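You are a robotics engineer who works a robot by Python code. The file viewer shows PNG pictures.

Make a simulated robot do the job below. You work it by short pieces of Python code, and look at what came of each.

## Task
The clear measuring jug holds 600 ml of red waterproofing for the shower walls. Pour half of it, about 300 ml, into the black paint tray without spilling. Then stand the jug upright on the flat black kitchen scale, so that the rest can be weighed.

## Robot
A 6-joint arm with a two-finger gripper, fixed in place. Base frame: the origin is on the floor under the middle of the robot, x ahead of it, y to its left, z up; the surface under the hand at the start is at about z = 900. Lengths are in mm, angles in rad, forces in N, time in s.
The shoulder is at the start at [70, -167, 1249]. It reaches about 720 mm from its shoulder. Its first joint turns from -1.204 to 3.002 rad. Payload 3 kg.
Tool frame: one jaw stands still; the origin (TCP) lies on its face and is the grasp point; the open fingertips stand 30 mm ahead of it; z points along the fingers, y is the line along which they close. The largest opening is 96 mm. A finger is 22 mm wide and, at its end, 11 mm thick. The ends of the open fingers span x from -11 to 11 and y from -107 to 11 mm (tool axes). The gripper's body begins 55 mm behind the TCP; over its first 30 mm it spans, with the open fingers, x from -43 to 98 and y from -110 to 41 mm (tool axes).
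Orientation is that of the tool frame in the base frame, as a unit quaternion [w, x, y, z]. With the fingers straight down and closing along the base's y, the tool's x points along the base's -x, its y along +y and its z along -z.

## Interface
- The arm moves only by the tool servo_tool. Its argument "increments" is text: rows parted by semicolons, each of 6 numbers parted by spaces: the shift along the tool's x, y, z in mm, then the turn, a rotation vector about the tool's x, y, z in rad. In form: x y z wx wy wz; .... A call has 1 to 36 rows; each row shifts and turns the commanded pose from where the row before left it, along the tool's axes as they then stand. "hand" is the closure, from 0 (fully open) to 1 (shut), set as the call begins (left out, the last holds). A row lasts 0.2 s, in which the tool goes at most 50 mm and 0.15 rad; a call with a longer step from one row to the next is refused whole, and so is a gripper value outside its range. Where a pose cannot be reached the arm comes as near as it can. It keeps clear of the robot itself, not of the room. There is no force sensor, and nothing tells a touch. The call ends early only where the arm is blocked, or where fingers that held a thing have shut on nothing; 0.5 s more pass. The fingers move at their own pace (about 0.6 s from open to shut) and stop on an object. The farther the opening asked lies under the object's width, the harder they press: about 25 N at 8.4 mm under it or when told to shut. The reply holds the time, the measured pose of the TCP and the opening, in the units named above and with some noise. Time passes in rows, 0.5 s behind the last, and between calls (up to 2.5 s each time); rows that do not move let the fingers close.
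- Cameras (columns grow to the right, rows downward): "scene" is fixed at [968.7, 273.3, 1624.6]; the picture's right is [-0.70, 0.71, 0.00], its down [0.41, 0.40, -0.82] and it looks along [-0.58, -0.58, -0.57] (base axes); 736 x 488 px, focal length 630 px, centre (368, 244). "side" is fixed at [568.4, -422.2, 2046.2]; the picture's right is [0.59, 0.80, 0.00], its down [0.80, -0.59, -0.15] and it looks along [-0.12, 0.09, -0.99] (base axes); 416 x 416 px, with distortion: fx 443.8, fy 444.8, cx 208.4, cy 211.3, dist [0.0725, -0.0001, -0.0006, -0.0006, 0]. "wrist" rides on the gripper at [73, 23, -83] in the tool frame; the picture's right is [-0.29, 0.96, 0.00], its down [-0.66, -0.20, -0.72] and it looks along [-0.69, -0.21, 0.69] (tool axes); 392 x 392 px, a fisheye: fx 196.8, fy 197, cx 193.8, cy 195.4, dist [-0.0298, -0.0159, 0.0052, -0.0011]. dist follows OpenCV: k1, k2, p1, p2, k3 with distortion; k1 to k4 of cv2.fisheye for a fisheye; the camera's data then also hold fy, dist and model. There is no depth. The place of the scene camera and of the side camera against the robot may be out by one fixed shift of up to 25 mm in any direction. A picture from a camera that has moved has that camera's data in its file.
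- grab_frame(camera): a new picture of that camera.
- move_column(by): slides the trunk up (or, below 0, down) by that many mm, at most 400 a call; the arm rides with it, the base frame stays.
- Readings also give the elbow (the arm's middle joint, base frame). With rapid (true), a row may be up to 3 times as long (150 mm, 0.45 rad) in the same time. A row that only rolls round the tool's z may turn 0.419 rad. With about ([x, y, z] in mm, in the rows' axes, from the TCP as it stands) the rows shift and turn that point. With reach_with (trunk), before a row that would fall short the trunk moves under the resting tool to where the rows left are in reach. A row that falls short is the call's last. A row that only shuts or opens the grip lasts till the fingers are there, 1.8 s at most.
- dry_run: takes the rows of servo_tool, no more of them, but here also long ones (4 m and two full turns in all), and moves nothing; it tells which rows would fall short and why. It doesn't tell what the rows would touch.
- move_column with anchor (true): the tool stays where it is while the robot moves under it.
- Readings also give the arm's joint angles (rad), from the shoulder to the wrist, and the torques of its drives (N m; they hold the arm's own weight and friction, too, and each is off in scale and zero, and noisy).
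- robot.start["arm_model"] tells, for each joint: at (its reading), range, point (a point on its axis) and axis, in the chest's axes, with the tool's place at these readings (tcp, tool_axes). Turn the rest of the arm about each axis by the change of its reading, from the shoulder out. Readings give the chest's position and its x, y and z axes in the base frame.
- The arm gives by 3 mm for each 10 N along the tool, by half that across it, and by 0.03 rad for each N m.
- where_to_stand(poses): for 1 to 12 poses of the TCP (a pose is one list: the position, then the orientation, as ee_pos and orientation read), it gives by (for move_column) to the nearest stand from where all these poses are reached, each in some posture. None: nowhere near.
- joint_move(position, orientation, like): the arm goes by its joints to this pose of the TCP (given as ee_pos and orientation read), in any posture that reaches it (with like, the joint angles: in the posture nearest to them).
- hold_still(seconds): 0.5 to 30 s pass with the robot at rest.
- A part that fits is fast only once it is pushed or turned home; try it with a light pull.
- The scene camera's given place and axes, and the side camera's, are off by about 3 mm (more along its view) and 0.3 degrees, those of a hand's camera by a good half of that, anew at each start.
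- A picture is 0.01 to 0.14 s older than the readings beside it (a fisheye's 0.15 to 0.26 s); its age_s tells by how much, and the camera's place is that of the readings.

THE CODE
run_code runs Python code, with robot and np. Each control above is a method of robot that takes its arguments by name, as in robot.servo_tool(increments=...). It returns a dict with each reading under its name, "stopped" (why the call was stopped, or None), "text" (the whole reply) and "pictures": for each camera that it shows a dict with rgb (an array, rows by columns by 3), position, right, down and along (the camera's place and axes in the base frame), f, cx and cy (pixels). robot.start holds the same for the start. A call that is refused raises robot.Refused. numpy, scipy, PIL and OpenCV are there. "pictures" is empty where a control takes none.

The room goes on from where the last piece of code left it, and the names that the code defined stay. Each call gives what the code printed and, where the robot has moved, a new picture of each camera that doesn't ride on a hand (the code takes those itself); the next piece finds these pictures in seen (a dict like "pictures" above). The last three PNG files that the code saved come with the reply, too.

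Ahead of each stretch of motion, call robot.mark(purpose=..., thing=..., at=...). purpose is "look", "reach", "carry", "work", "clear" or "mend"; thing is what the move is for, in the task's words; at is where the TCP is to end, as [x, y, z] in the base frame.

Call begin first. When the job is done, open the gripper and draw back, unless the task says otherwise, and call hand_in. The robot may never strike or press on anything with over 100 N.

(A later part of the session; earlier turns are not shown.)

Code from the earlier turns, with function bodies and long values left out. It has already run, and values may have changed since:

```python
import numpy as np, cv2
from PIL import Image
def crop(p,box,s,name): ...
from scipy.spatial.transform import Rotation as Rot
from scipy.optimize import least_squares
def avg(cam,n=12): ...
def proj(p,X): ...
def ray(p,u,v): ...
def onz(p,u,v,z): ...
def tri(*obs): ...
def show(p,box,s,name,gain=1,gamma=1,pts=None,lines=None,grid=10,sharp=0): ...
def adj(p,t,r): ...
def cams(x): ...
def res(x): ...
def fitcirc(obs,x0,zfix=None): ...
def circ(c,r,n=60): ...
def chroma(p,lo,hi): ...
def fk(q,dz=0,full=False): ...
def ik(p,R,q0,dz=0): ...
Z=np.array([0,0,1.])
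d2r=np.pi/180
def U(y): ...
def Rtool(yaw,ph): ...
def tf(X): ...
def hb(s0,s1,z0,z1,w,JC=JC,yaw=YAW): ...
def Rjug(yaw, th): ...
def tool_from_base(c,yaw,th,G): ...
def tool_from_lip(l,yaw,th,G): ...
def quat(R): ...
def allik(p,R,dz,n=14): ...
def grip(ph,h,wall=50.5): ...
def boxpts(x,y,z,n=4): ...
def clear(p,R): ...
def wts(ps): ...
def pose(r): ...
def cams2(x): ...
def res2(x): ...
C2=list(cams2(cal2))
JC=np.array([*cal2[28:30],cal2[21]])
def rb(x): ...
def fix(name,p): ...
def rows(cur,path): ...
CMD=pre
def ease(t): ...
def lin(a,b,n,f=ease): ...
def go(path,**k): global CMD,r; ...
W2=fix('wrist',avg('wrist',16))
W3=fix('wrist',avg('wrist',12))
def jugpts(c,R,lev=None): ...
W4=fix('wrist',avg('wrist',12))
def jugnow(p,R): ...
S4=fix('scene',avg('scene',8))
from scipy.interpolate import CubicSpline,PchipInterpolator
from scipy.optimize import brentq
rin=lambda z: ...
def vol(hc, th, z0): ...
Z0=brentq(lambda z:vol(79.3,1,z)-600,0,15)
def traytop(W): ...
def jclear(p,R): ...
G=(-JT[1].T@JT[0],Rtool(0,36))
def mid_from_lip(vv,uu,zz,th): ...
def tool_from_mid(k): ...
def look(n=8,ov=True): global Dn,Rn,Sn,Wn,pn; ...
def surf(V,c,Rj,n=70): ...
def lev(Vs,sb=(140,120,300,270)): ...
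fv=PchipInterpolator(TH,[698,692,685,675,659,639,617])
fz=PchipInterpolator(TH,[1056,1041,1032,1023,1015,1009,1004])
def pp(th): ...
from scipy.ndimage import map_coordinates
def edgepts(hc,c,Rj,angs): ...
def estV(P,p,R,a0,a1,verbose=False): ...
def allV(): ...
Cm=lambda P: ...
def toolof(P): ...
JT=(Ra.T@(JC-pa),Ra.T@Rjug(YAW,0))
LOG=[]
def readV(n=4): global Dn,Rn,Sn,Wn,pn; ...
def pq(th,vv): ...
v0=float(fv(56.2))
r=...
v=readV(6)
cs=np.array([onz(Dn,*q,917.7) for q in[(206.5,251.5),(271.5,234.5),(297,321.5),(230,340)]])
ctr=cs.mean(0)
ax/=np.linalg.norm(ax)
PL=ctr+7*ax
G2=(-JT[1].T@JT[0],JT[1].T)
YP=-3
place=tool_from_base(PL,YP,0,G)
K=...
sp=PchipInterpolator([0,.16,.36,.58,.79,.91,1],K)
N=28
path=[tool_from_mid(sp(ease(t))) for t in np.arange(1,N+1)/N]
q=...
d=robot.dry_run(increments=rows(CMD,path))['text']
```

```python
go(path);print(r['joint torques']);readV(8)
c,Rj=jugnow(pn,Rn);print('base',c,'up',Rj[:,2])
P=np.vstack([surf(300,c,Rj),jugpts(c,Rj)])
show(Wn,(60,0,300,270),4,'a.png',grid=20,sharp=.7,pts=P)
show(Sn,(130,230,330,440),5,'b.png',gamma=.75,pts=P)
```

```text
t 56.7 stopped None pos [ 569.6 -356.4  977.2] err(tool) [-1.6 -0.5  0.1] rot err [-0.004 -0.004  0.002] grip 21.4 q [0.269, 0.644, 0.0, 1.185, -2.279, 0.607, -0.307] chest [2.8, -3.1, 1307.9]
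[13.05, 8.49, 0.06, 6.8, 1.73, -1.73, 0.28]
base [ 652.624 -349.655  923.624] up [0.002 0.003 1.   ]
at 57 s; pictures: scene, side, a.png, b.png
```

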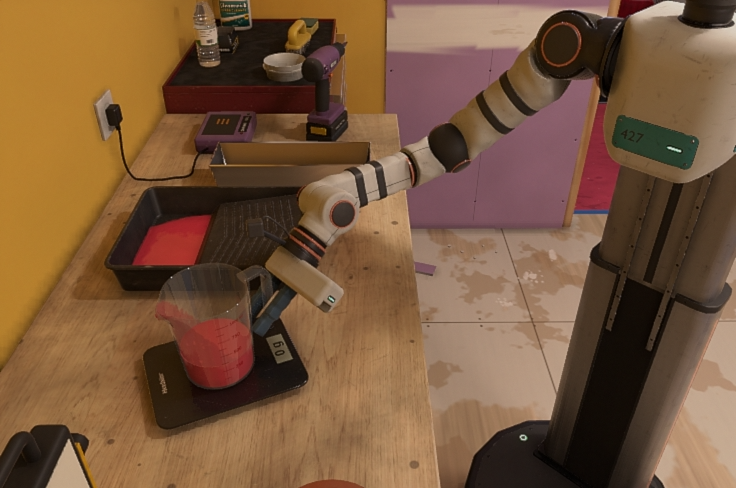

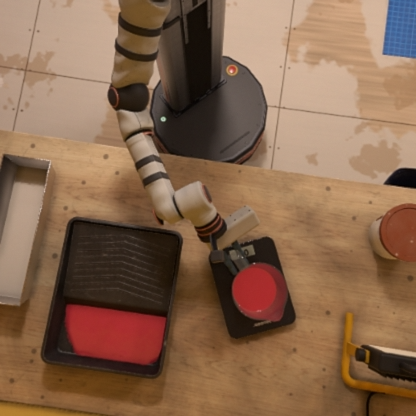

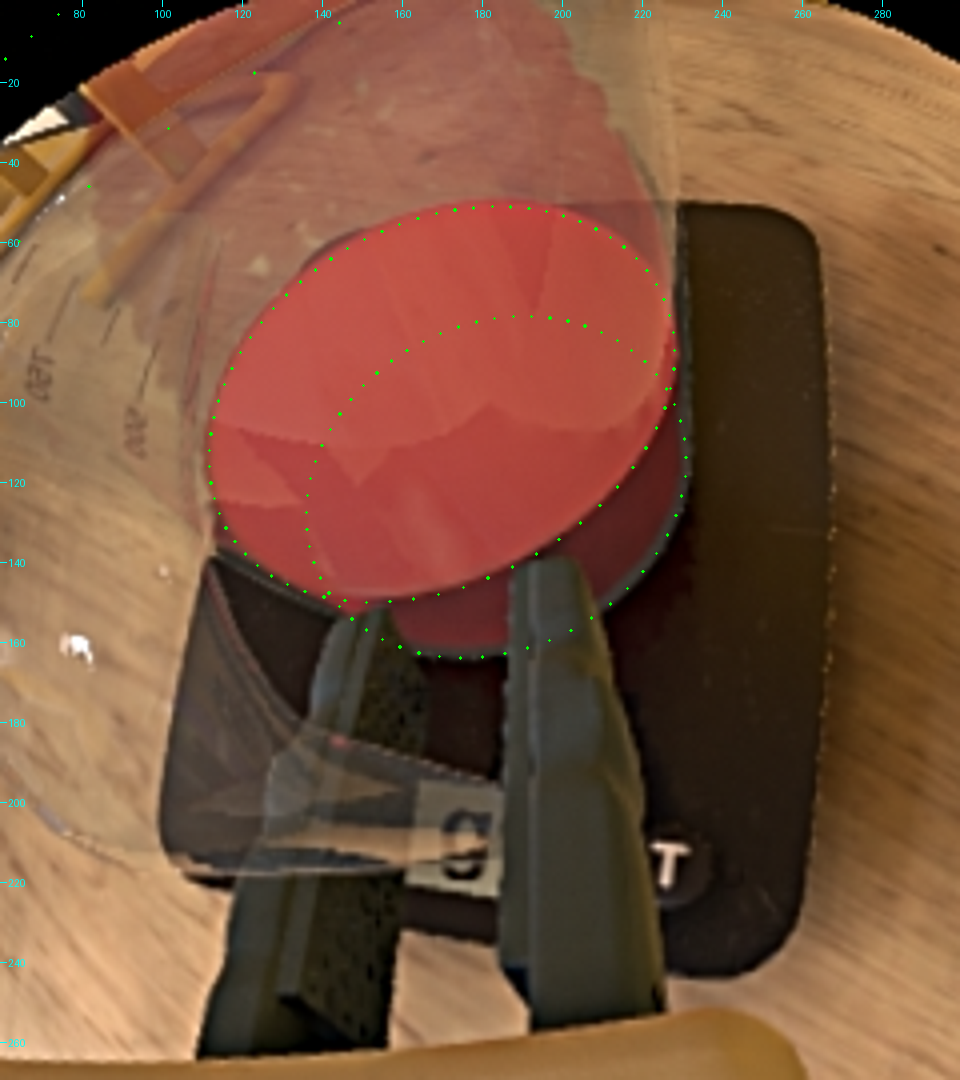

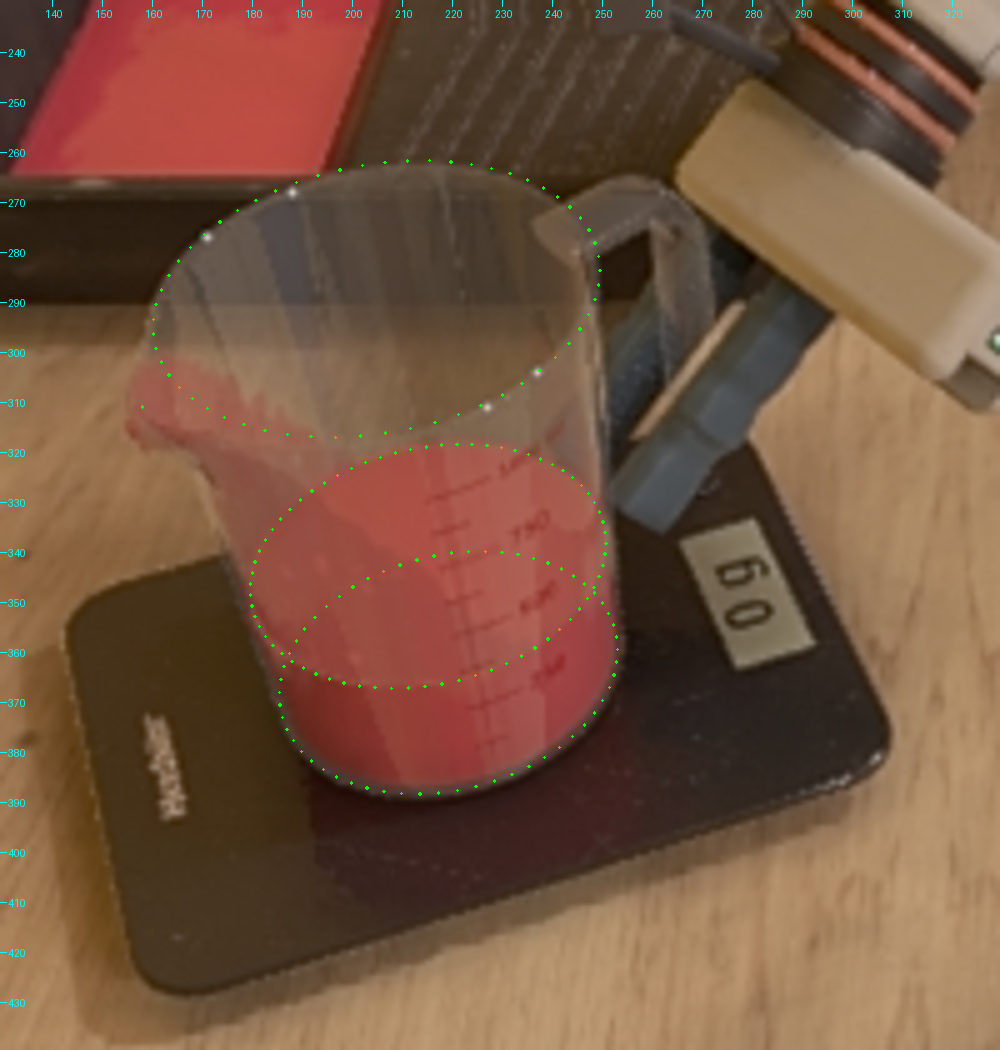

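```python
go(lin(CMD,(CMD[0]-[0,0,6],CMD[1]),3));print(r['joint torques']);readV(4)
print('base',jugnow(pn,Rn)[0])
show(Sn,(130,230,330,440),4,'b.png',gamma=.75)
```

```text
t 57.5 stopped None pos [ 571.2 -355.9  974.8] err(tool) [ 2.3 -1.1 -0.7] rot err [-0.002  0.012  0.003] grip 21.4 q [0.262, 0.632, 0.0, 1.161, -2.253, 0.567, -0.344] chest [2.7, -3.0, 1307.1]
[9.95, 7.95, 0.09, 5.85, 1.45, -0.96, 0.11]
base [ 652.333 -350.354  921.426]
at 58 s; pictures: scene, side, b.png
```

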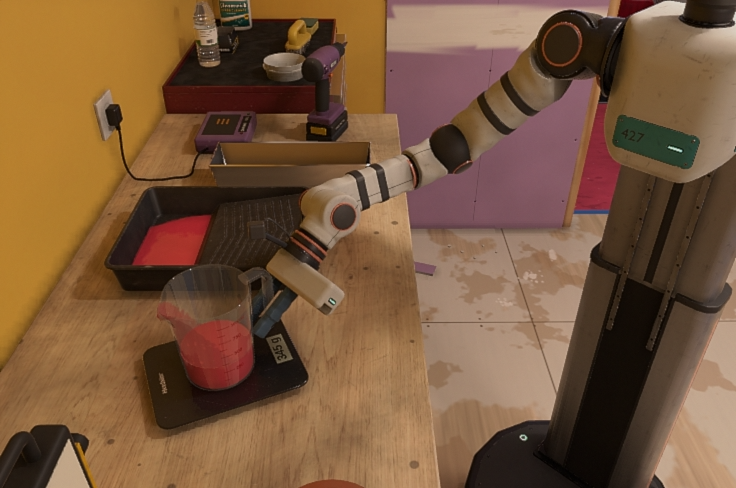

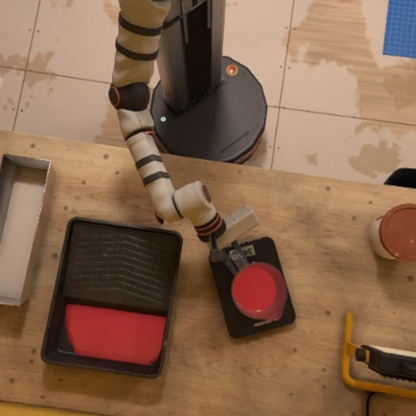

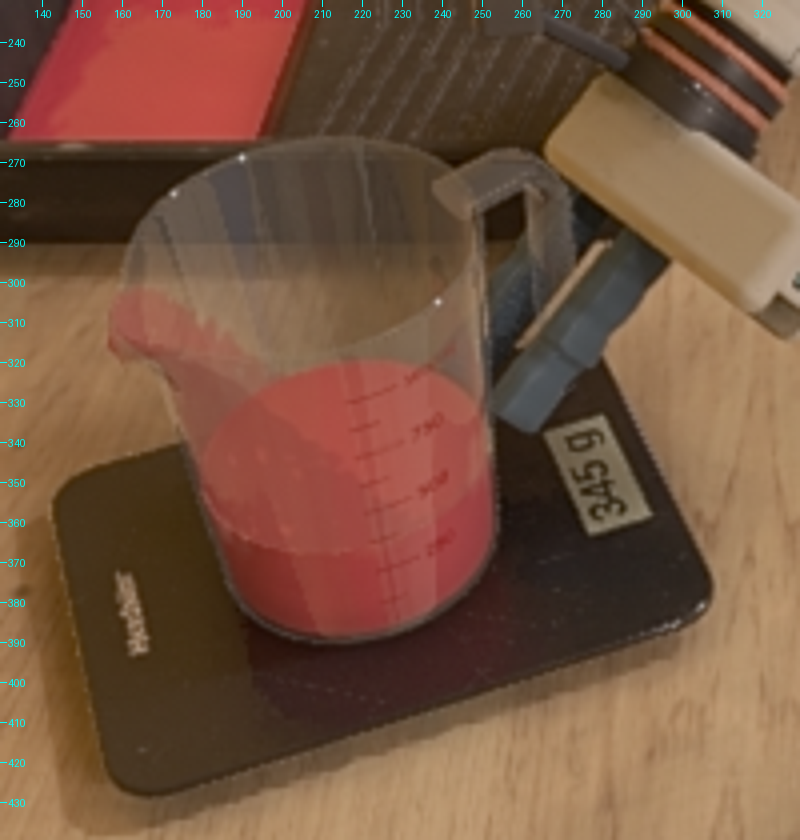

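```python
p,R=CMD
end=p-115*R[:,2]+10*R[:,1]+55*Z
robot.mark(purpose='clear',thing='jug on the kitchen scale',at=[float(x) for x in end])
path=[CMD,CMD]+[(p-a*R[:,2]+b*R[:,1]+c*Z,R) for a,b,c in((1,3,0),(8,7,0),(24,9,1),(48,10,7),(74,10,19),(96,10,35),(110,10,49),(115,10,55))]
d=robot.dry_run(increments=rows(CMD,path))['text'];print(d)
assert 'every row is in reach' in d
go(path,hand=0.0)
Wn,Sn,Dn=[fix(c,avg(c,8)) for c in('wrist','scene','side')]
show(Sn,(90,170,340,440),4,'b.png',gamma=.75,sharp=.5)
show(Wn,(0,0,392,392),3,'a.png',grid=20,gamma=.8)
```

```text
would fall short: row 10 (row 10: the arm can't take that pose from this posture; short by 6.0 mm and 0.0 rad; the last pose is in reach with the trunk moved by 50.0 mm; with reach_with the robot looks for a place from which the rows are in reach)
Traceback (most recent call last):
  File "code31", line 7, in <module>
    assert 'every row is in reach' in d
           ^^^^^^^^^^^^^^^^^^^^^^^^^^^^
AssertionError
at 58 s; pictures: scene, side
```

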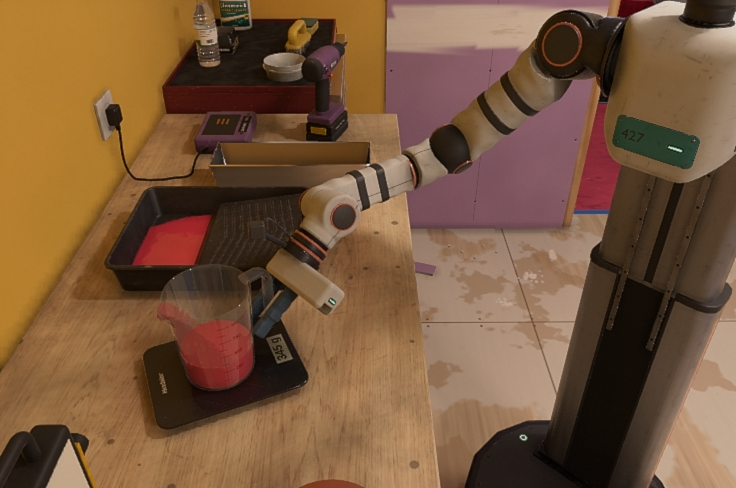

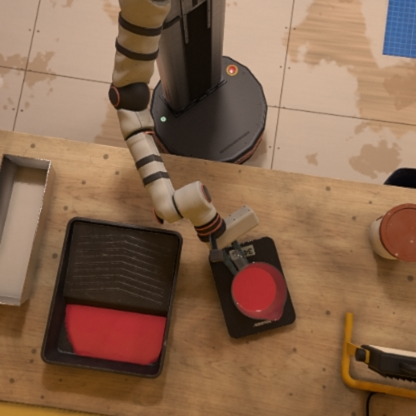

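```python
p,R=CMD
for Lr in(140,125,110,100):
    path=[CMD,CMD]+[(p-a*R[:,2]+b*R[:,1],R) for a,b in((1,3),(8,7),(24,9),(.38*Lr,10),(.62*Lr,10),(.82*Lr,10),(.95*Lr,10),(Lr,10))]
    d=robot.dry_run(increments=rows(CMD,path))['text'];print(Lr,d)
    if 'every row is in reach' in d:break
assert 'every row is in reach' in d
robot.mark(purpose='clear',thing='jug on the kitchen scale',at=[float(x) for x in path[-1][0]])
go(path,hand=0.0)
Wn,Sn,Dn=[fix(c,avg(c,8)) for c in('wrist','scene','side')]
show(Sn,(90,170,340,440),4,'b.png',gamma=.75,sharp=.5)
show(Wn,(0,0,392,392),3,'a.png',grid=20,gamma=.8)
```

```text
140 every row is in reach
t 60.8 stopped None pos [ 457.5 -360.4 1055.1] err(tool) [ 0.6 -0.6  0.4] rot err [-0.001 -0.     0.006] grip 96.2 q [-0.522, 1.843, 0.0, 1.963, -2.859, 0.424, 1.614] chest [1.0, -3.9, 1310.1]
at 61 s; pictures: scene, side, b.png, a.png
```

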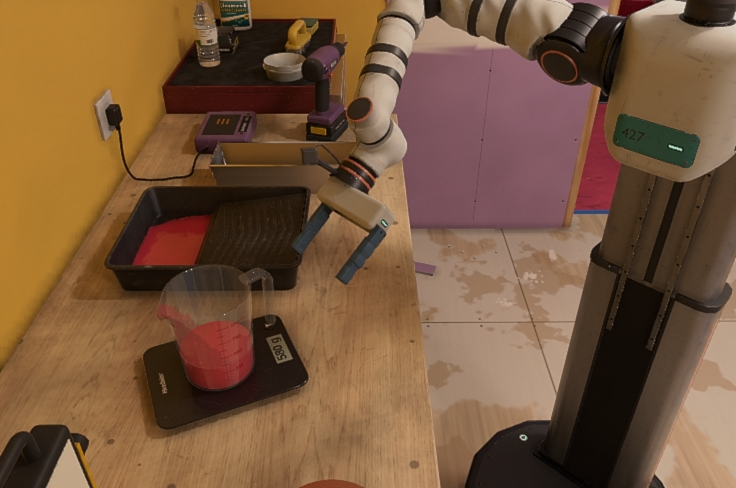

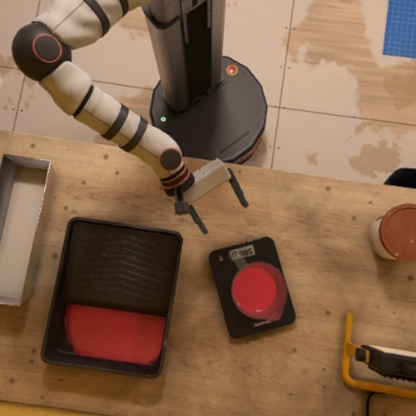

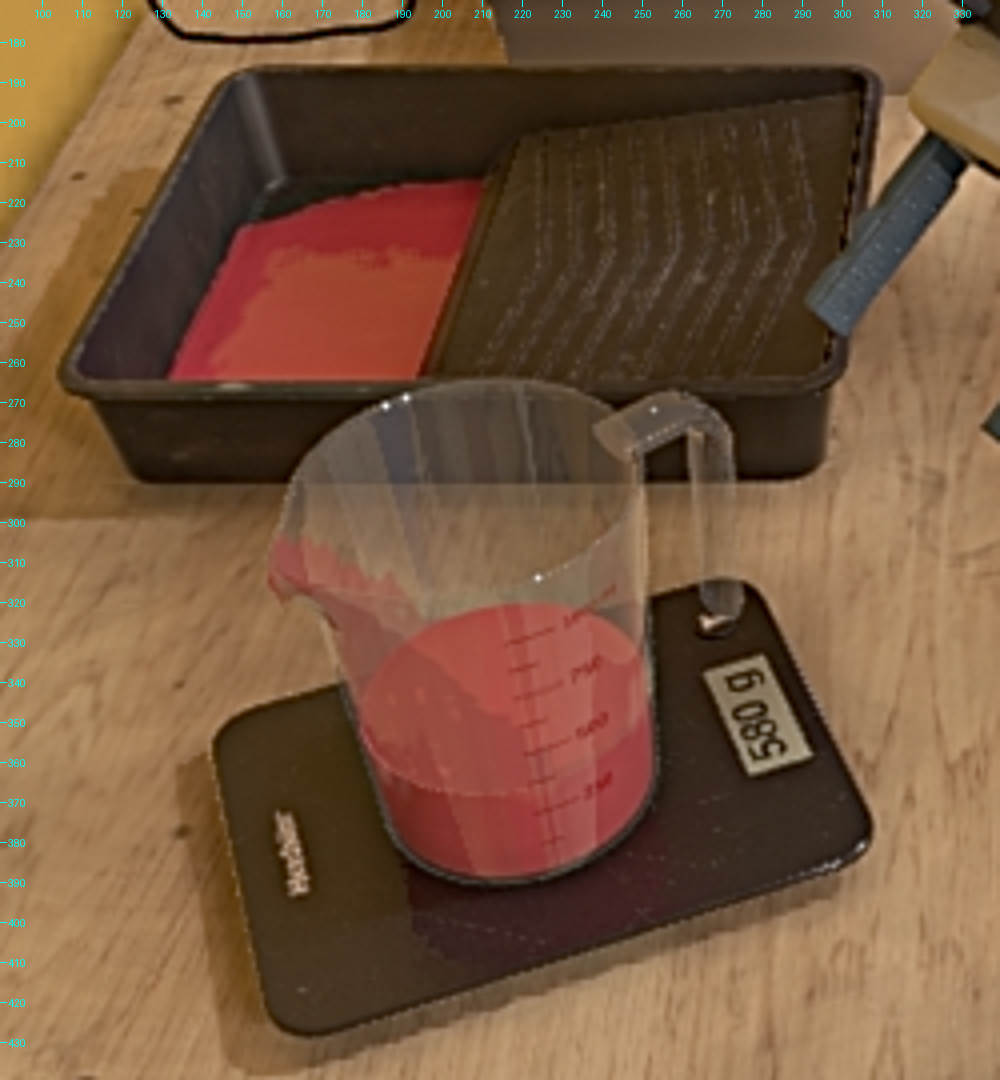

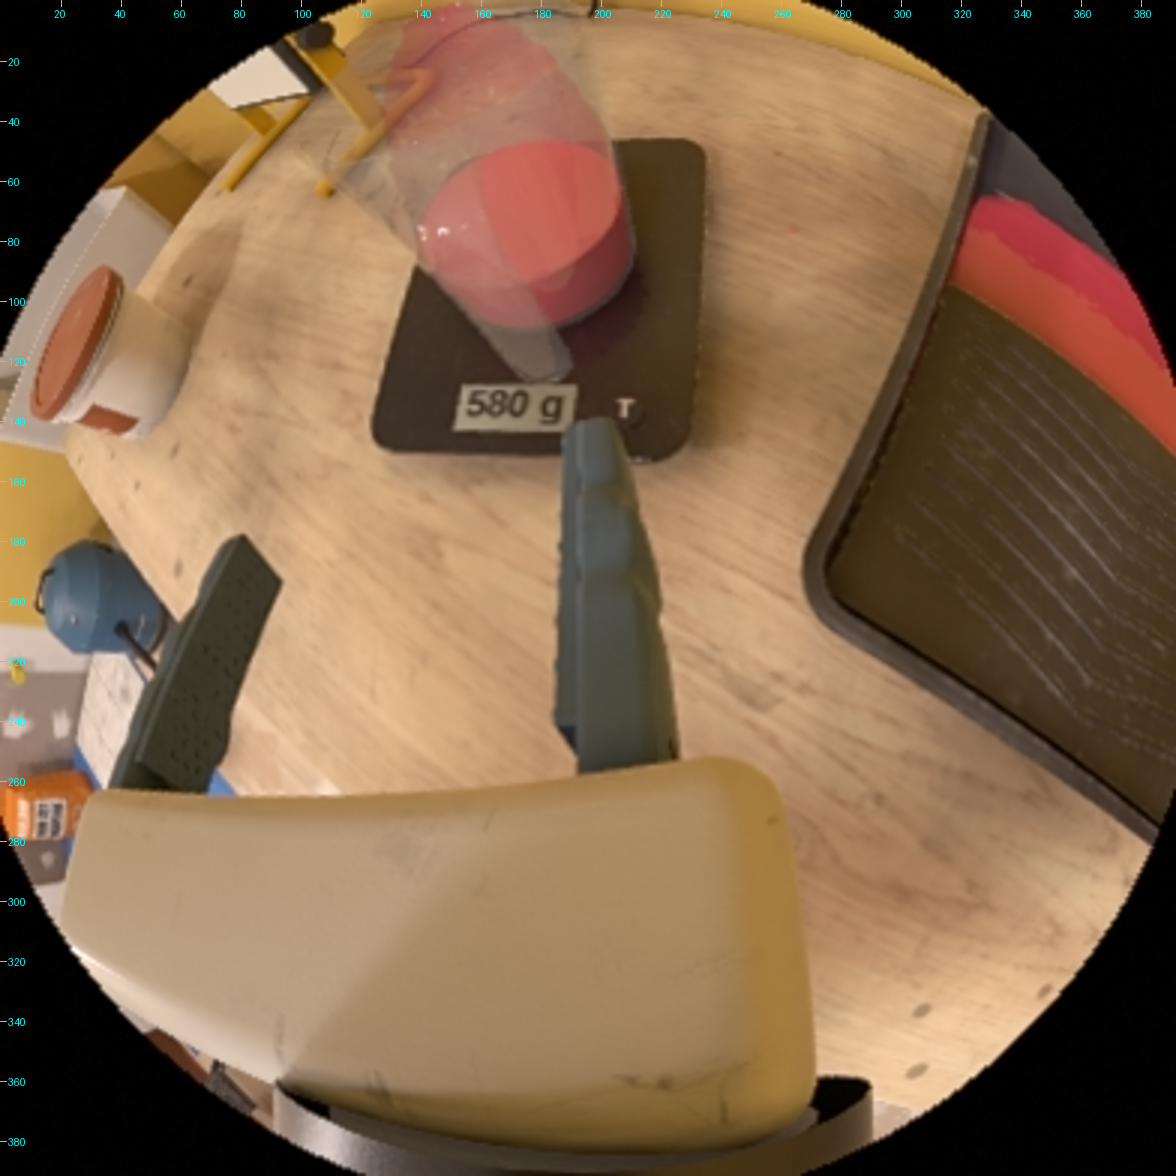

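```python
Wn,Sn,Dn=[fix(c,avg(c,16)) for c in('wrist','scene','side')]
X=onz(Wn,264.3,76,900);print(X,proj(Dn,X),proj(Sn,X),proj(C2[2],X))
ims=[]
for P in(Wn,C2[2],Dn,C2[1],Sn,C2[0]):
    u,v=proj(P,X)[0].round().astype(int);ims.append(cv2.resize(P['rgb'][v-12:v+13,u-12:u+13].astype(np.uint8),(300,300),interpolation=cv2.INTER_CUBIC))
Image.fromarray(np.vstack([np.hstack(ims[0::2]),np.hstack(ims[1::2])])).save('a.png')
show(Sn,(170,310,270,400),10,'b.png',gamma=.8,sharp=1.2,grid=5)
```

```text
[ 642.395 -491.029  900.   ] [[203.28  319.398]] [[177.06  326.249]] [[177.14  173.355]]
at 61 s; pictures: a.png, b.png
```

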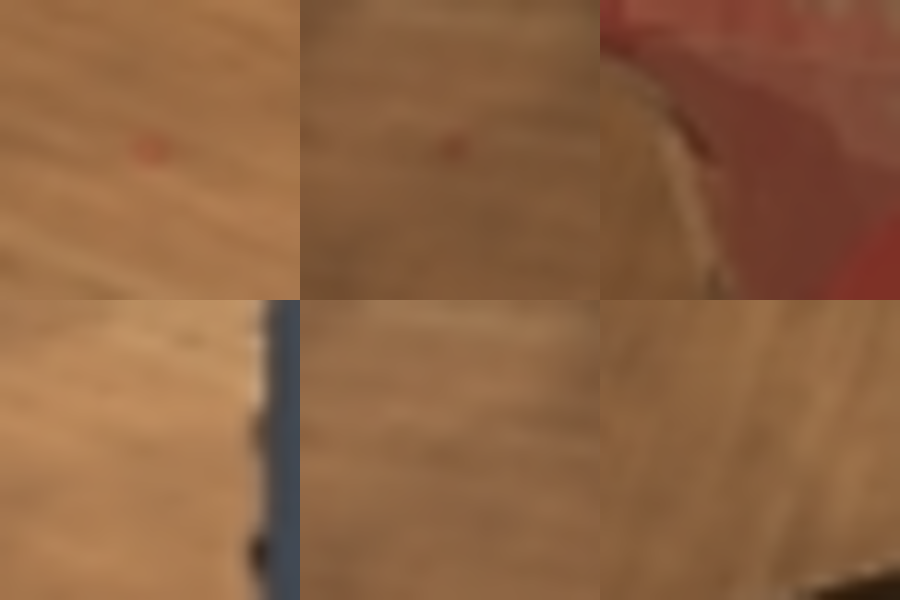

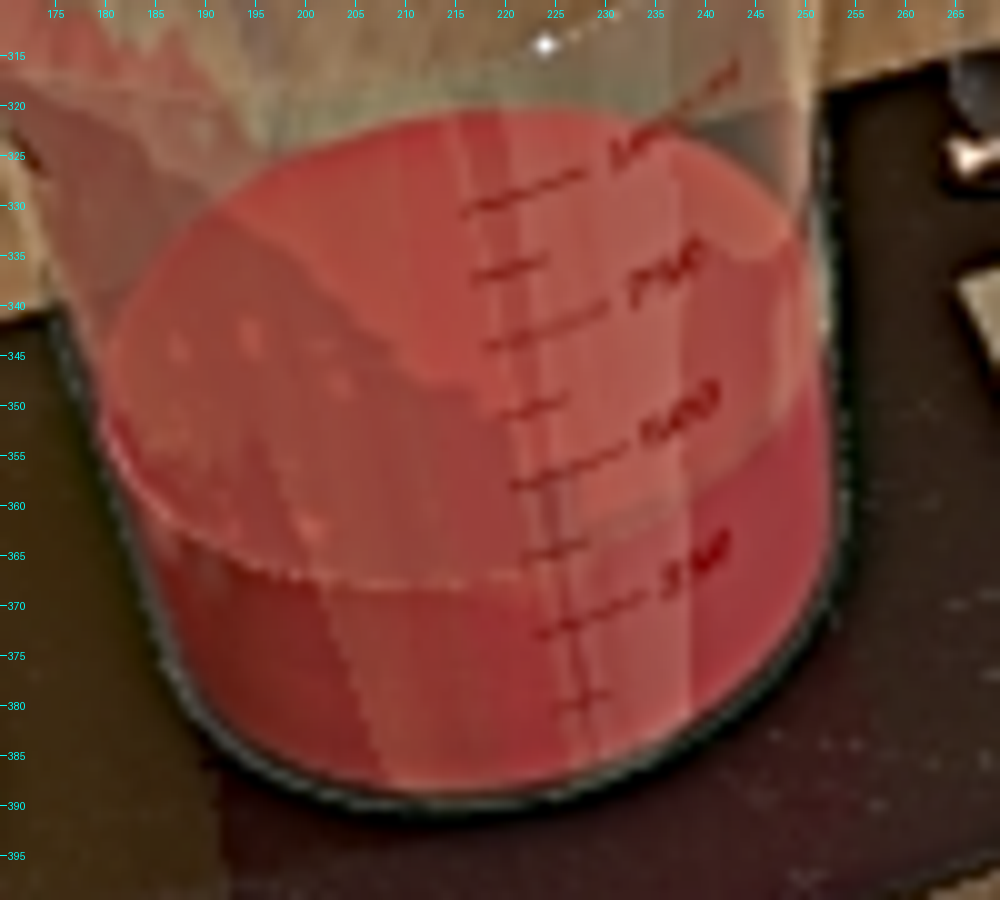

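```python
show(Wn,(125,30,225,125),10,'a.png',gamma=.9,sharp=1,grid=5)
def redmap(P):
    a=np.asarray(P['rgb'],float);return cv2.GaussianBlur(a[...,0]-.5*a[...,1]-.5*a[...,2],(0,0),.6)
lq=fitcirc([(Sn,[(221,320),(250.5,339),(245,354.5),(236,361),(212,368.5),(200,367.3),(188,362),(179.8,349),(186,334),(200,324),(240,324.3)]),(Wn,[(182,46.5),(206.5,64),(199,80),(180,91.5),(156,95.5),(139,79),(148,59),(165,49)])],[653,-350,963,51]);print(lq)
bs=fitcirc([(Sn,[(214,390.8),(195,386.5),(186.5,377),(235,386.3),(249,373)]),(Wn,[(211.3,80),(204,97),(190,106.5),(174,109.5)])],[653,-350,920,49]);print(bs)
c=lq[0][:2]
def markz(u,v,zb):
    f=lambda z:np.linalg.norm(onz(Sn,u,v,z)[:2]-c)-(49.8+.068*(z-zb))
    zs=np.arange(1100,900,-.05);fs=np.array([f(z) for z in zs]);return zs[np.argmax(fs<0)]
mk={125:(227.5,379.8),250:(226.5,372.2),375:(225.3,364.7),500:(224.2,357.4),625:(223,350.3),750:(222,343.4),875:(221,336.5),1000:(220,329.7)}
zz=[markz(*q,919.5) for q in mk.values()];print(np.round(zz,1))
print('by marks',np.interp(lq[0][2],zz,list(mk)),'600 mark above base',np.interp(600,list(mk),zz)-919.5,'by shape',vol(lq[0][2]-919.5,1,Z0))
P=circ(lq[0][:3],lq[0][3])
show(Wn,(125,30,225,125),9,'a.png',gamma=.9,sharp=1,grid=5,pts=P)
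show(Sn,(170,310,270,400),9,'b.png',gamma=.8,sharp=1.2,grid=5,pts=P)
```

```text
(array([ 653.413, -349.153,  965.702,   51.24 ]), np.float64(1.5038780862329744))
(array([ 654.25 , -350.235,  918.264,   49.225]), np.float64(0.963541405637404))
[ 937.9  954.1  969.9  984.9  999.3 1012.8 1026.2 1039. ]
by marks 342.1804207505725 600 mark above base 76.87000000009425 by shape 320.1415337141715
at 61 s; pictures: a.png, b.png
```

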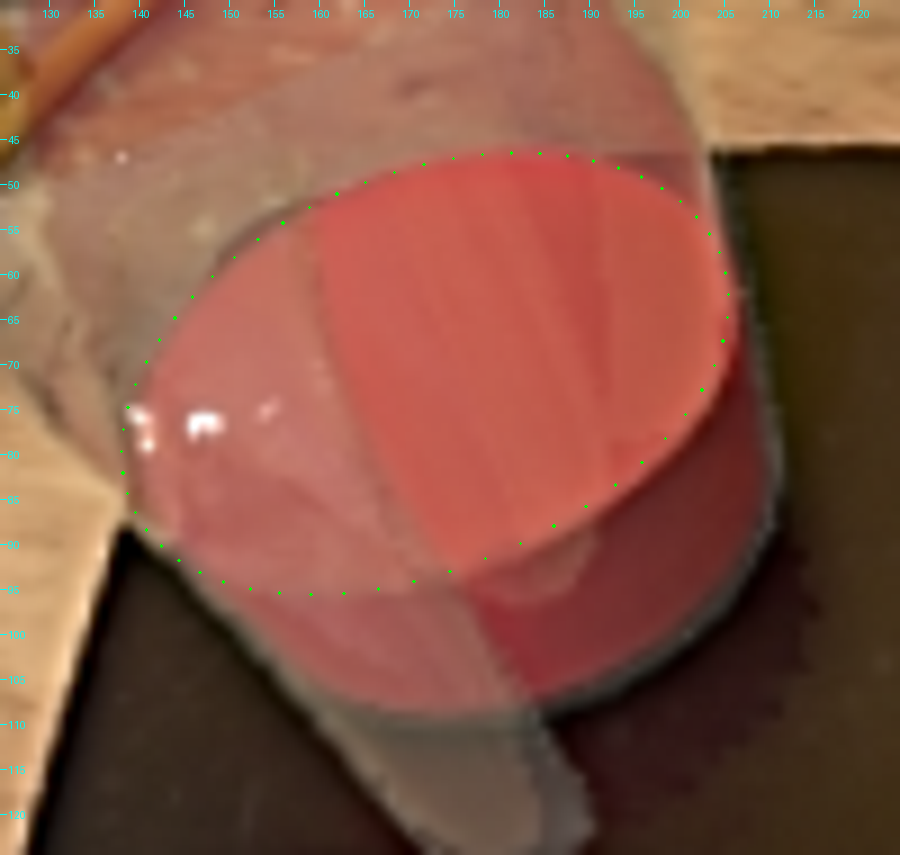

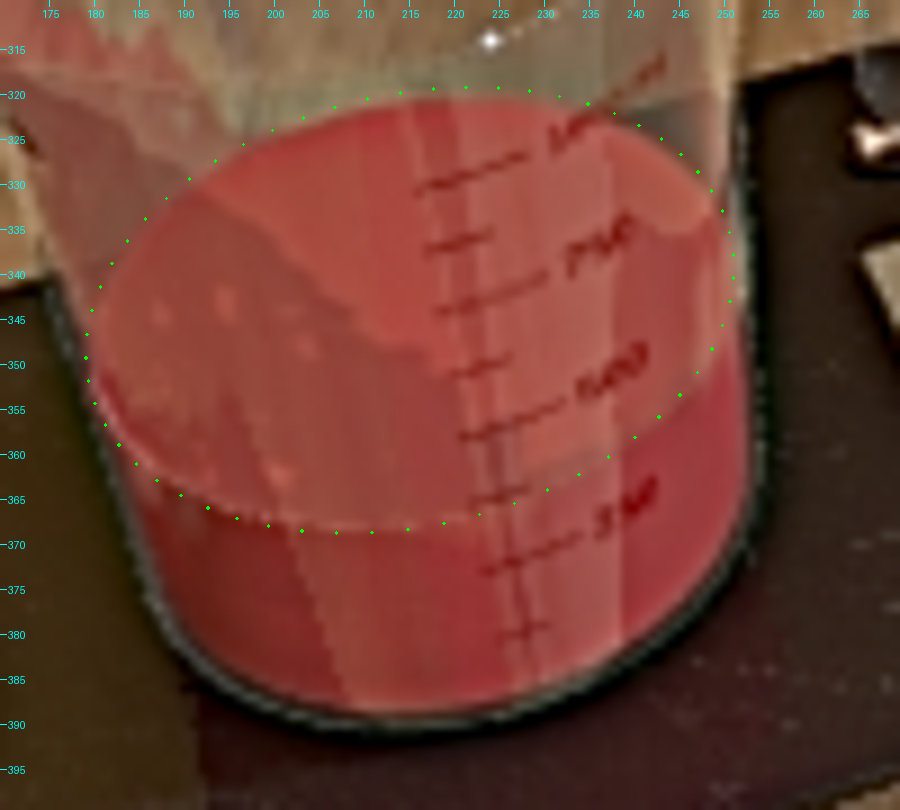

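```python
def refine(P,c,rad,angs,w=3.0,mode='rgb'):
    a=np.asarray(P['rgb'],float);out=[]
    for t in np.radians(angs):
        f=lambda t,rr:proj(P,np.array(c)+[rr*np.cos(t),rr*np.sin(t),0])[0]
        q=f(t,rad);tg=f(t+.01,rad)-q;tg/=np.linalg.norm(tg);n=np.array([tg[1],-tg[0]])
        if n@(f(t,rad+1)-q)<0:n=-n
        s=np.arange(-w-1,w+1.01,.1)
        pr=np.mean([[map_coordinates(a[...,k],[q[1]+s*n[1]+o*tg[1],q[0]+s*n[0]+o*tg[0]],order=1) for k in range(3)] for o in(-1.5,-.75,0,.75,1.5)],0)
        gr=np.linalg.norm(pr[:,20:]-pr[:,:-20],axis=0) if mode=='rgb' else (lambda x:x[:-20]-x[20:])(pr[0]-.5*pr[1]-.5*pr[2])
        i=np.argmax(gr)
        if 2<i<len(gr)-3 and gr[i]>8:
            m=np.clip(gr-.7*gr[i],0,None)*(abs(np.arange(len(gr))-i)<14);out.append(q+n*(m@s[10:-10])/m.sum())
    return np.array(out)
def depthfit(P,cb,lvl,name,box,s,span=65):
    va=np.degrees(np.arctan2(*(P['position']-cb)[[1,0]]))
    x=np.array([cb[0],cb[1],cb[2],lvl-4])
    for it in range(3):
        top=refine(P,[x[0],x[1],x[2]+4+x[3]],rin(4+x[3]),np.arange(0,360,4),3 if it==0 else 1.8)
        bot=refine(P,[x[0],x[1],x[2]+4],rin(4),va+np.arange(-span,span+1,3),3 if it==0 else 1.8,'red')
        def rr(x):
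            return [np.linalg.norm(onz(P,*q,x[2]+4+x[3])[:2]-x[:2])-rin(4+x[3]) for q in top]+[np.linalg.norm(onz(P,*q,x[2]+4)[:2]-x[:2])-rin(4) for q in bot]
        o=least_squares(rr,x,loss='cauchy',f_scale=.4);x=o.x
    print(name,x.round(2),'med res',np.median(abs(o.fun)).round(2),'V',round(vol(4+x[3],.5,4)))
    show(P,box,s,name+'.png',pts=[onz(P,*q,900) for q in np.vstack([top,bot])],grid=0)
    return x
Wh=[l for l in LOG if abs(l[0]-56.7)<.05][0]
depthfit(S4,jugnow(*toolof(W4))[0],79.3,'s600',(325,355,440,485),4)
depthfit(Sn,np.array([653.5,-350,919.5]),45,'s300',(165,300,280,430),4)
depthfit(W4,jugnow(*toolof(W4))[0],79.3,'w600',(80,10,240,180),3)
depthfit(Wh[1],jugnow(*toolof(Wh[1]))[0],45,'w300',(80,10,240,180),3)
depthfit(C2[3],JC,79.3,'f600',(100,20,220,130),4)
depthfit(Wn,np.array([653.5,-350,919.5]),45,'f300',(110,20,230,130),4)
im=Image.new('RGB',(1440,1040))
for i,n in enumerate(['s600','w600','f600','s300','w300','f300']):im.paste(Image.open(n+'.png'),(480*(i%3),520*(i//3)))
import os
for n in['s600','w600','f600','s300','w300','f300']:os.remove(n+'.png')
im.save('a.png')
```

```text
s600 [599.4  -69.23 948.31  72.4 ] med res 0.2 V 577
s300 [ 648.82 -356.85  907.94   44.36] med res 0.27 V 340
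w600 [592.8  -76.75 930.95  77.28] med res 0.28 V 620
w300 [ 652.78 -349.88  921.92   43.41] med res 0.14 V 332
f600 [591.21 -78.23 900.85  74.68] med res 0.19 V 597
f300 [ 648.37 -350.91  925.11   40.03] med res 0.39 V 305
at 61 s; pictures: a.png
```

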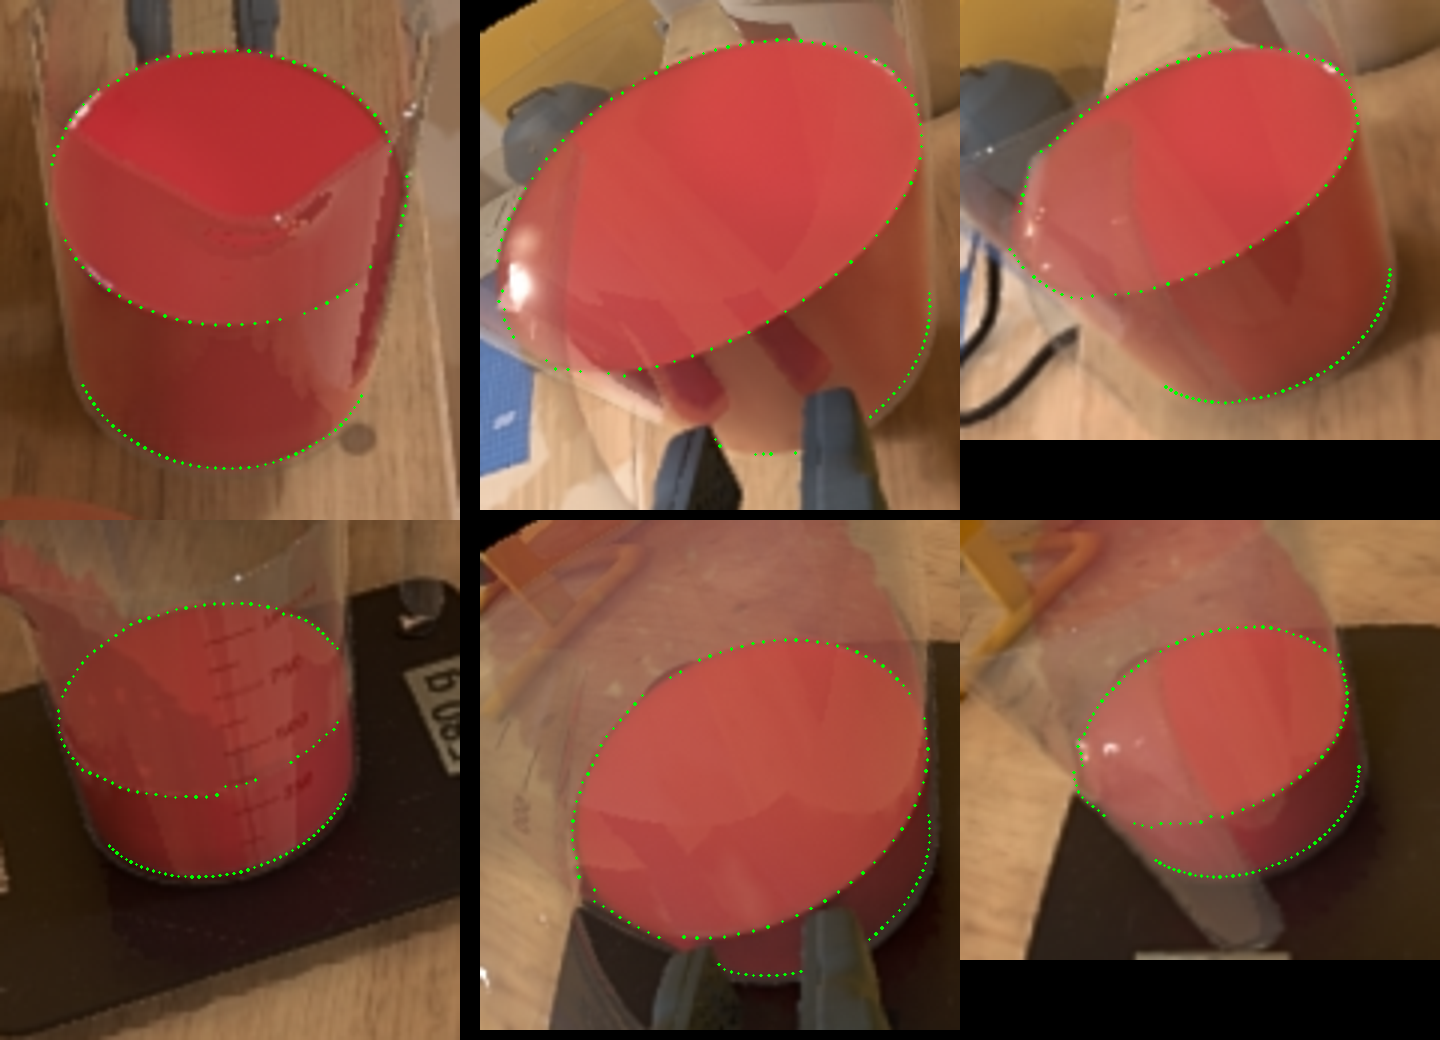

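```python
Wl=[l for l in LOG if abs(l[0]-57.5)<.05][0]
fin=np.array([653.2,-350.2,920.])
views=[(S4,jugnow(*toolof(W4))[0],0),(W4,jugnow(*toolof(W4))[0],0),(W3,JC,0),(W2,JC,0),(C2[3],JC,0),
       (Sn,fin,1),(Wn,fin,1),(Wh[1],jugnow(*toolof(Wh[1]))[0],1),(Wh[2],jugnow(*toolof(Wh[1]))[0],1),(Wl[2],fin,1)]
x=np.r_[75,42,47.9,.068,np.zeros(3*len(views))]
for it in range(3):
    E=[]
    for i,(P,cb,k) in enumerate(views):
        c=cb+x[4+3*i:7+3*i]+4*Z;va=np.degrees(np.arctan2(*(P['position']-cb)[[1,0]]))
        E.append([np.array([ray(P,*q) for q in e]) for e in(refine(P,c+x[k]*Z,x[2]+x[3]*x[k],np.arange(0,360,4),2.5 if it==0 else 1.6),refine(P,c,x[2],va+np.arange(-65,66,3),2.5 if it==0 else 1.6,'red'))])
    def rj(x,dd=None):
        out=[x[4:]/1.5]
        for i,(P,cb,k) in enumerate(views):
            c=cb+x[4+3*i:7+3*i]+4*Z;o=P['position'];sg=np.linalg.norm(o-c)/P['f']*.6
            for D,h in zip(E[i],(x[k],0)):
                W=o+D*((c[2]+h-o[2])/D[:,2])[:,None];out.append((np.linalg.norm(W[:,:2]-c[:2],axis=1)-x[2]-x[3]*h)/sg)
        return np.concatenate(out)
    x=least_squares(rj,x,loss='soft_l1',x_scale='jac').x
Vc=lambda h:np.pi*h*(x[2]**2+x[2]*x[3]*h+(x[3]*h)**2/3)/1000
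print(x[:4],x[4:].reshape(-1,3).round(1),Vc(x[0]),Vc(x[1]),'poured',Vc(x[0])-Vc(x[1]),600*(1-Vc(x[1])/Vc(x[0])))
```

```text
[74.641 42.548 48.216  0.066] [[ 2.6  3.6  3.4]
 [ 1.   0.7 -0.8]
 [ 1.1  0.4  0.6]
 [ 0.5 -0.4  0.6]
 [-0.3 -0.2  0.1]
 [-0.6 -0.  -3.4]
 [-0.7 -0.5 -0.6]
 [ 0.5 -0.1 -1.3]
 [ 0.6  1.2 -1.4]
 [-0.6  0.6 -2. ]] 603.1305990981044 329.3244827086777 poured 273.80611638942673 272.384903169096
at 61 s; pictures: none, as the robot has not moved
```

```python
print([l[0] for l in LOG])
T42=[l[1] for l in LOG if abs(l[0]-48.7)<.05];T60=[l[1] for l in LOG if abs(l[0]-46.3)<.05]
IV=[(W3,0),(W4,0),(Wh[1],1),(T42[-1],1),(T60[0],2)]
def volg(hc,th,r0,sl):
    z=np.linspace(0,140,700);rr=r0+sl*z
    if th<3:return np.pi*hc*(r0**2+r0*sl*hc+(sl*hc)**2/3)/1000
    x=np.clip((z-hc)/np.tan(th*d2r)/rr,-1,1);y=rr**2*(np.arccos(x)-x*np.sqrt(1-x*x));return (y[1:]+y[:-1]).sum()/2*(z[1]-z[0])/1000
def jp(y,i):
    c,Rj=jugnow(*toolof(IV[i][0]));e=y[10+5*i:15+5*i]
    c=c+Rj@(y[5:8]+[0,0,4]);Rj=Rj@Rot.from_rotvec([y[8],y[9],0]).as_matrix()
    pv=np.array([-65,0,48.]);Re=Rot.from_rotvec([0,e[0],0]).as_matrix()
    return c+Rj@(pv-Re@pv+[e[1],0,e[2]]),Rj@Re,Rj.T@(Z+[e[3],e[4],0])
def curves(y,i):
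    c,Rj,up=jp(y,i);up=up/np.linalg.norm(up);th=np.degrees(np.arccos(up[2]));r0,sl=y[3:5];V=y[IV[i][1]]
    hc=brentq(lambda h:volg(h,th,r0,sl)-V,-60,130,xtol=1e-10)
    a=np.radians(np.arange(0,360,3));d=np.c_[np.cos(a),np.sin(a)];k=-(d@up[:2])/up[2];rr=(r0+sl*hc)/(1-sl*k);z=hc+k*rr
    fl=z<0;rr[fl]=-hc/k[fl];z[fl]=0
    top=np.c_[d*rr[:,None],z];bot=np.c_[d*r0,0*z]
    okb=(np.degrees(a)>150)&(np.degrees(a)<260)&(z>6)
    return proj(IV[i][0],np.vstack([top,bot])@Rj.T+c),np.r_[z<100,okb]
mask=np.ones((392,392),np.uint8)
cv2.fillPoly(mask,[np.array([[184,139],[206,135],[228,260],[180,260]]),np.array([[139,153],[157,148],[170,172],[160,260],[105,260]])],0);mask[:14]=0
y=np.r_[600,320,325,48.1,.066,np.zeros(5+5*len(IV))]
for it in range(4):
    OB=[]
    for i,(P,k) in enumerate(IV):
        uv,ok=curves(y,i);a=np.asarray(P['rgb'],float);o_=[];w=3 if it==0 else 1.6
        for j in np.where(ok)[0]:
            q=uv[j]
            if not(0<q[0]<391 and 0<q[1]<391 and mask[int(q[1]),int(q[0])]):continue
            b=j//120*120;tg=uv[b+(j+1)%120]-uv[b+(j-1)%120];tg/=np.linalg.norm(tg);n=np.array([tg[1],-tg[0]]);s=np.arange(-w-1,w+1.01,.1)
            pr=np.mean([[map_coordinates(a[...,c_],[q[1]+s*n[1]+o*tg[1],q[0]+s*n[0]+o*tg[0]],order=1) for c_ in range(3)] for o in(-1.5,-.75,0,.75,1.5)],0)
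            if j>=120:pr=(pr[0]-.5*pr[1]-.5*pr[2])[None]
            gr=np.linalg.norm(pr[:,20:]-pr[:,:-20],axis=0);m_=np.argmax(gr)
            if 2<m_<len(gr)-3 and gr[m_]>6:
                m=np.clip(gr-.7*gr[m_],0,None)*(abs(np.arange(len(gr))-m_)<14);o_.append([j,*(q+n*(m@s[10:-10])/m.sum()),*n])
        OB.append(np.array(o_))
    def ry(y):
        out=[[(y[0]-600)/.5,(y[3]-48)/.7,(y[4]-.068)/.006],y[5:8]/2,y[8:10]/.008]
        for i in range(len(IV)):
            uv,_=curves(y,i);o=OB[i];out.append(((uv[o[:,0].astype(int)]-o[:,1:3])*o[:,3:5]).sum(1)/.5)
            out.append(y[10+5*i:15+5*i]/[.003,.15,.2,.002,.002])
        return np.concatenate(out)
    o=least_squares(ry,y,loss='soft_l1',x_scale=np.r_[10,10,10,1,.01,1,1,1,.01,.01,[.003,.2,.2,.002,.002]*len(IV)],max_nfev=25);y=o.x
    print(y[:10].round(3),np.median(abs(o.fun))*.5)
print(y[10:].reshape(-1,5).round(4))
im=Image.new('RGB',(1530,1020))
for i,(P,k) in enumerate(IV):
    uv,ok=curves(y,i);show(P,(75,0,245,170),3,'t.png',pts=[P['position']+100*ray(P,*q) for q in uv[ok][::2]],grid=0,sharp=.7);im.paste(Image.open('t.png'),(510*(i%3),510*(i//3)))
os.remove('t.png');im.save('a.png')
```

```text
[23.8, 32.0, 32.0, 37.9, 38.8, 38.8, 43.5, 45.6, 46.3, 48.7, 48.7, 56.7, 57.5]
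[599.998 315.782 319.216  48.272   0.063   0.367  -0.266   0.902   0.003  -0.001] 0.20758193915710133
[599.999 315.365 318.339  48.227   0.064   0.355  -0.277   0.872   0.003  -0.   ] 0.19896685209301562
[599.999 315.3   317.894  48.209   0.064   0.341  -0.289   0.851   0.003  -0.   ] 0.19597725646614583
[599.999 315.358 318.351  48.235   0.064   0.37   -0.272   0.867   0.003  -0.001] 0.196205946689074
[[ 0.     0.143  0.333 -0.001  0.004]
 [ 0.006  0.061 -0.05   0.004  0.007]
 [ 0.003 -0.244  0.047 -0.001 -0.002]
 [ 0.011 -0.053 -0.254  0.    -0.004]
 [ 0.001  0.02  -0.004 -0.002 -0.002]]
at 61 s; pictures: a.png
```

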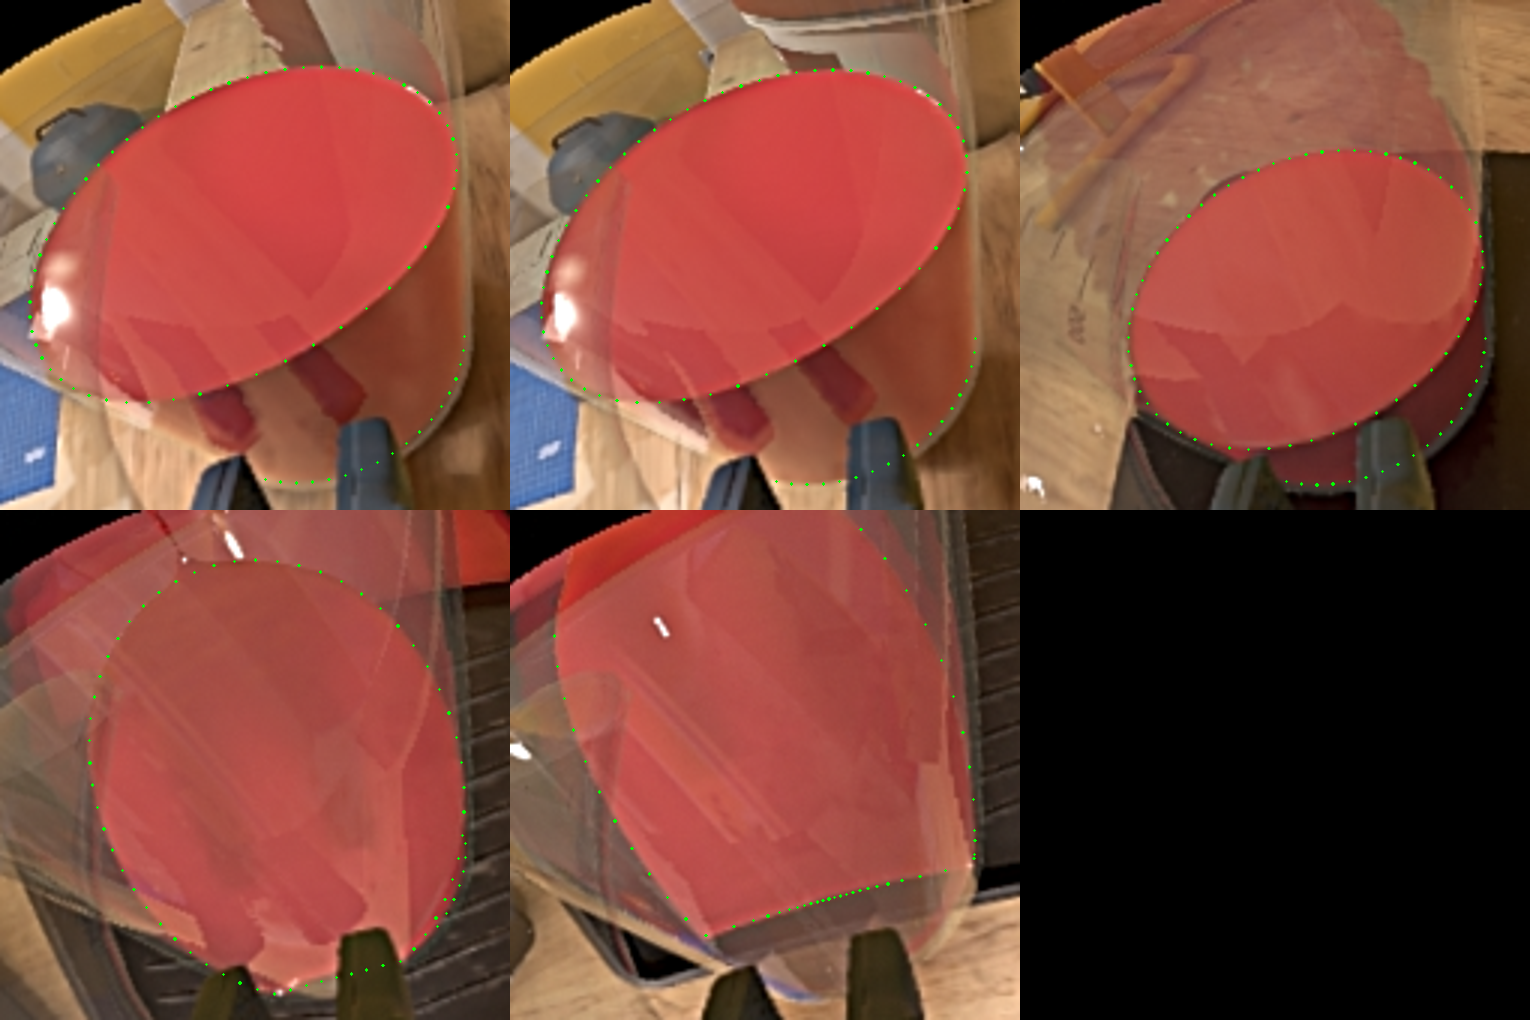

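Request:
hand_in()

```text
Handed in.
```

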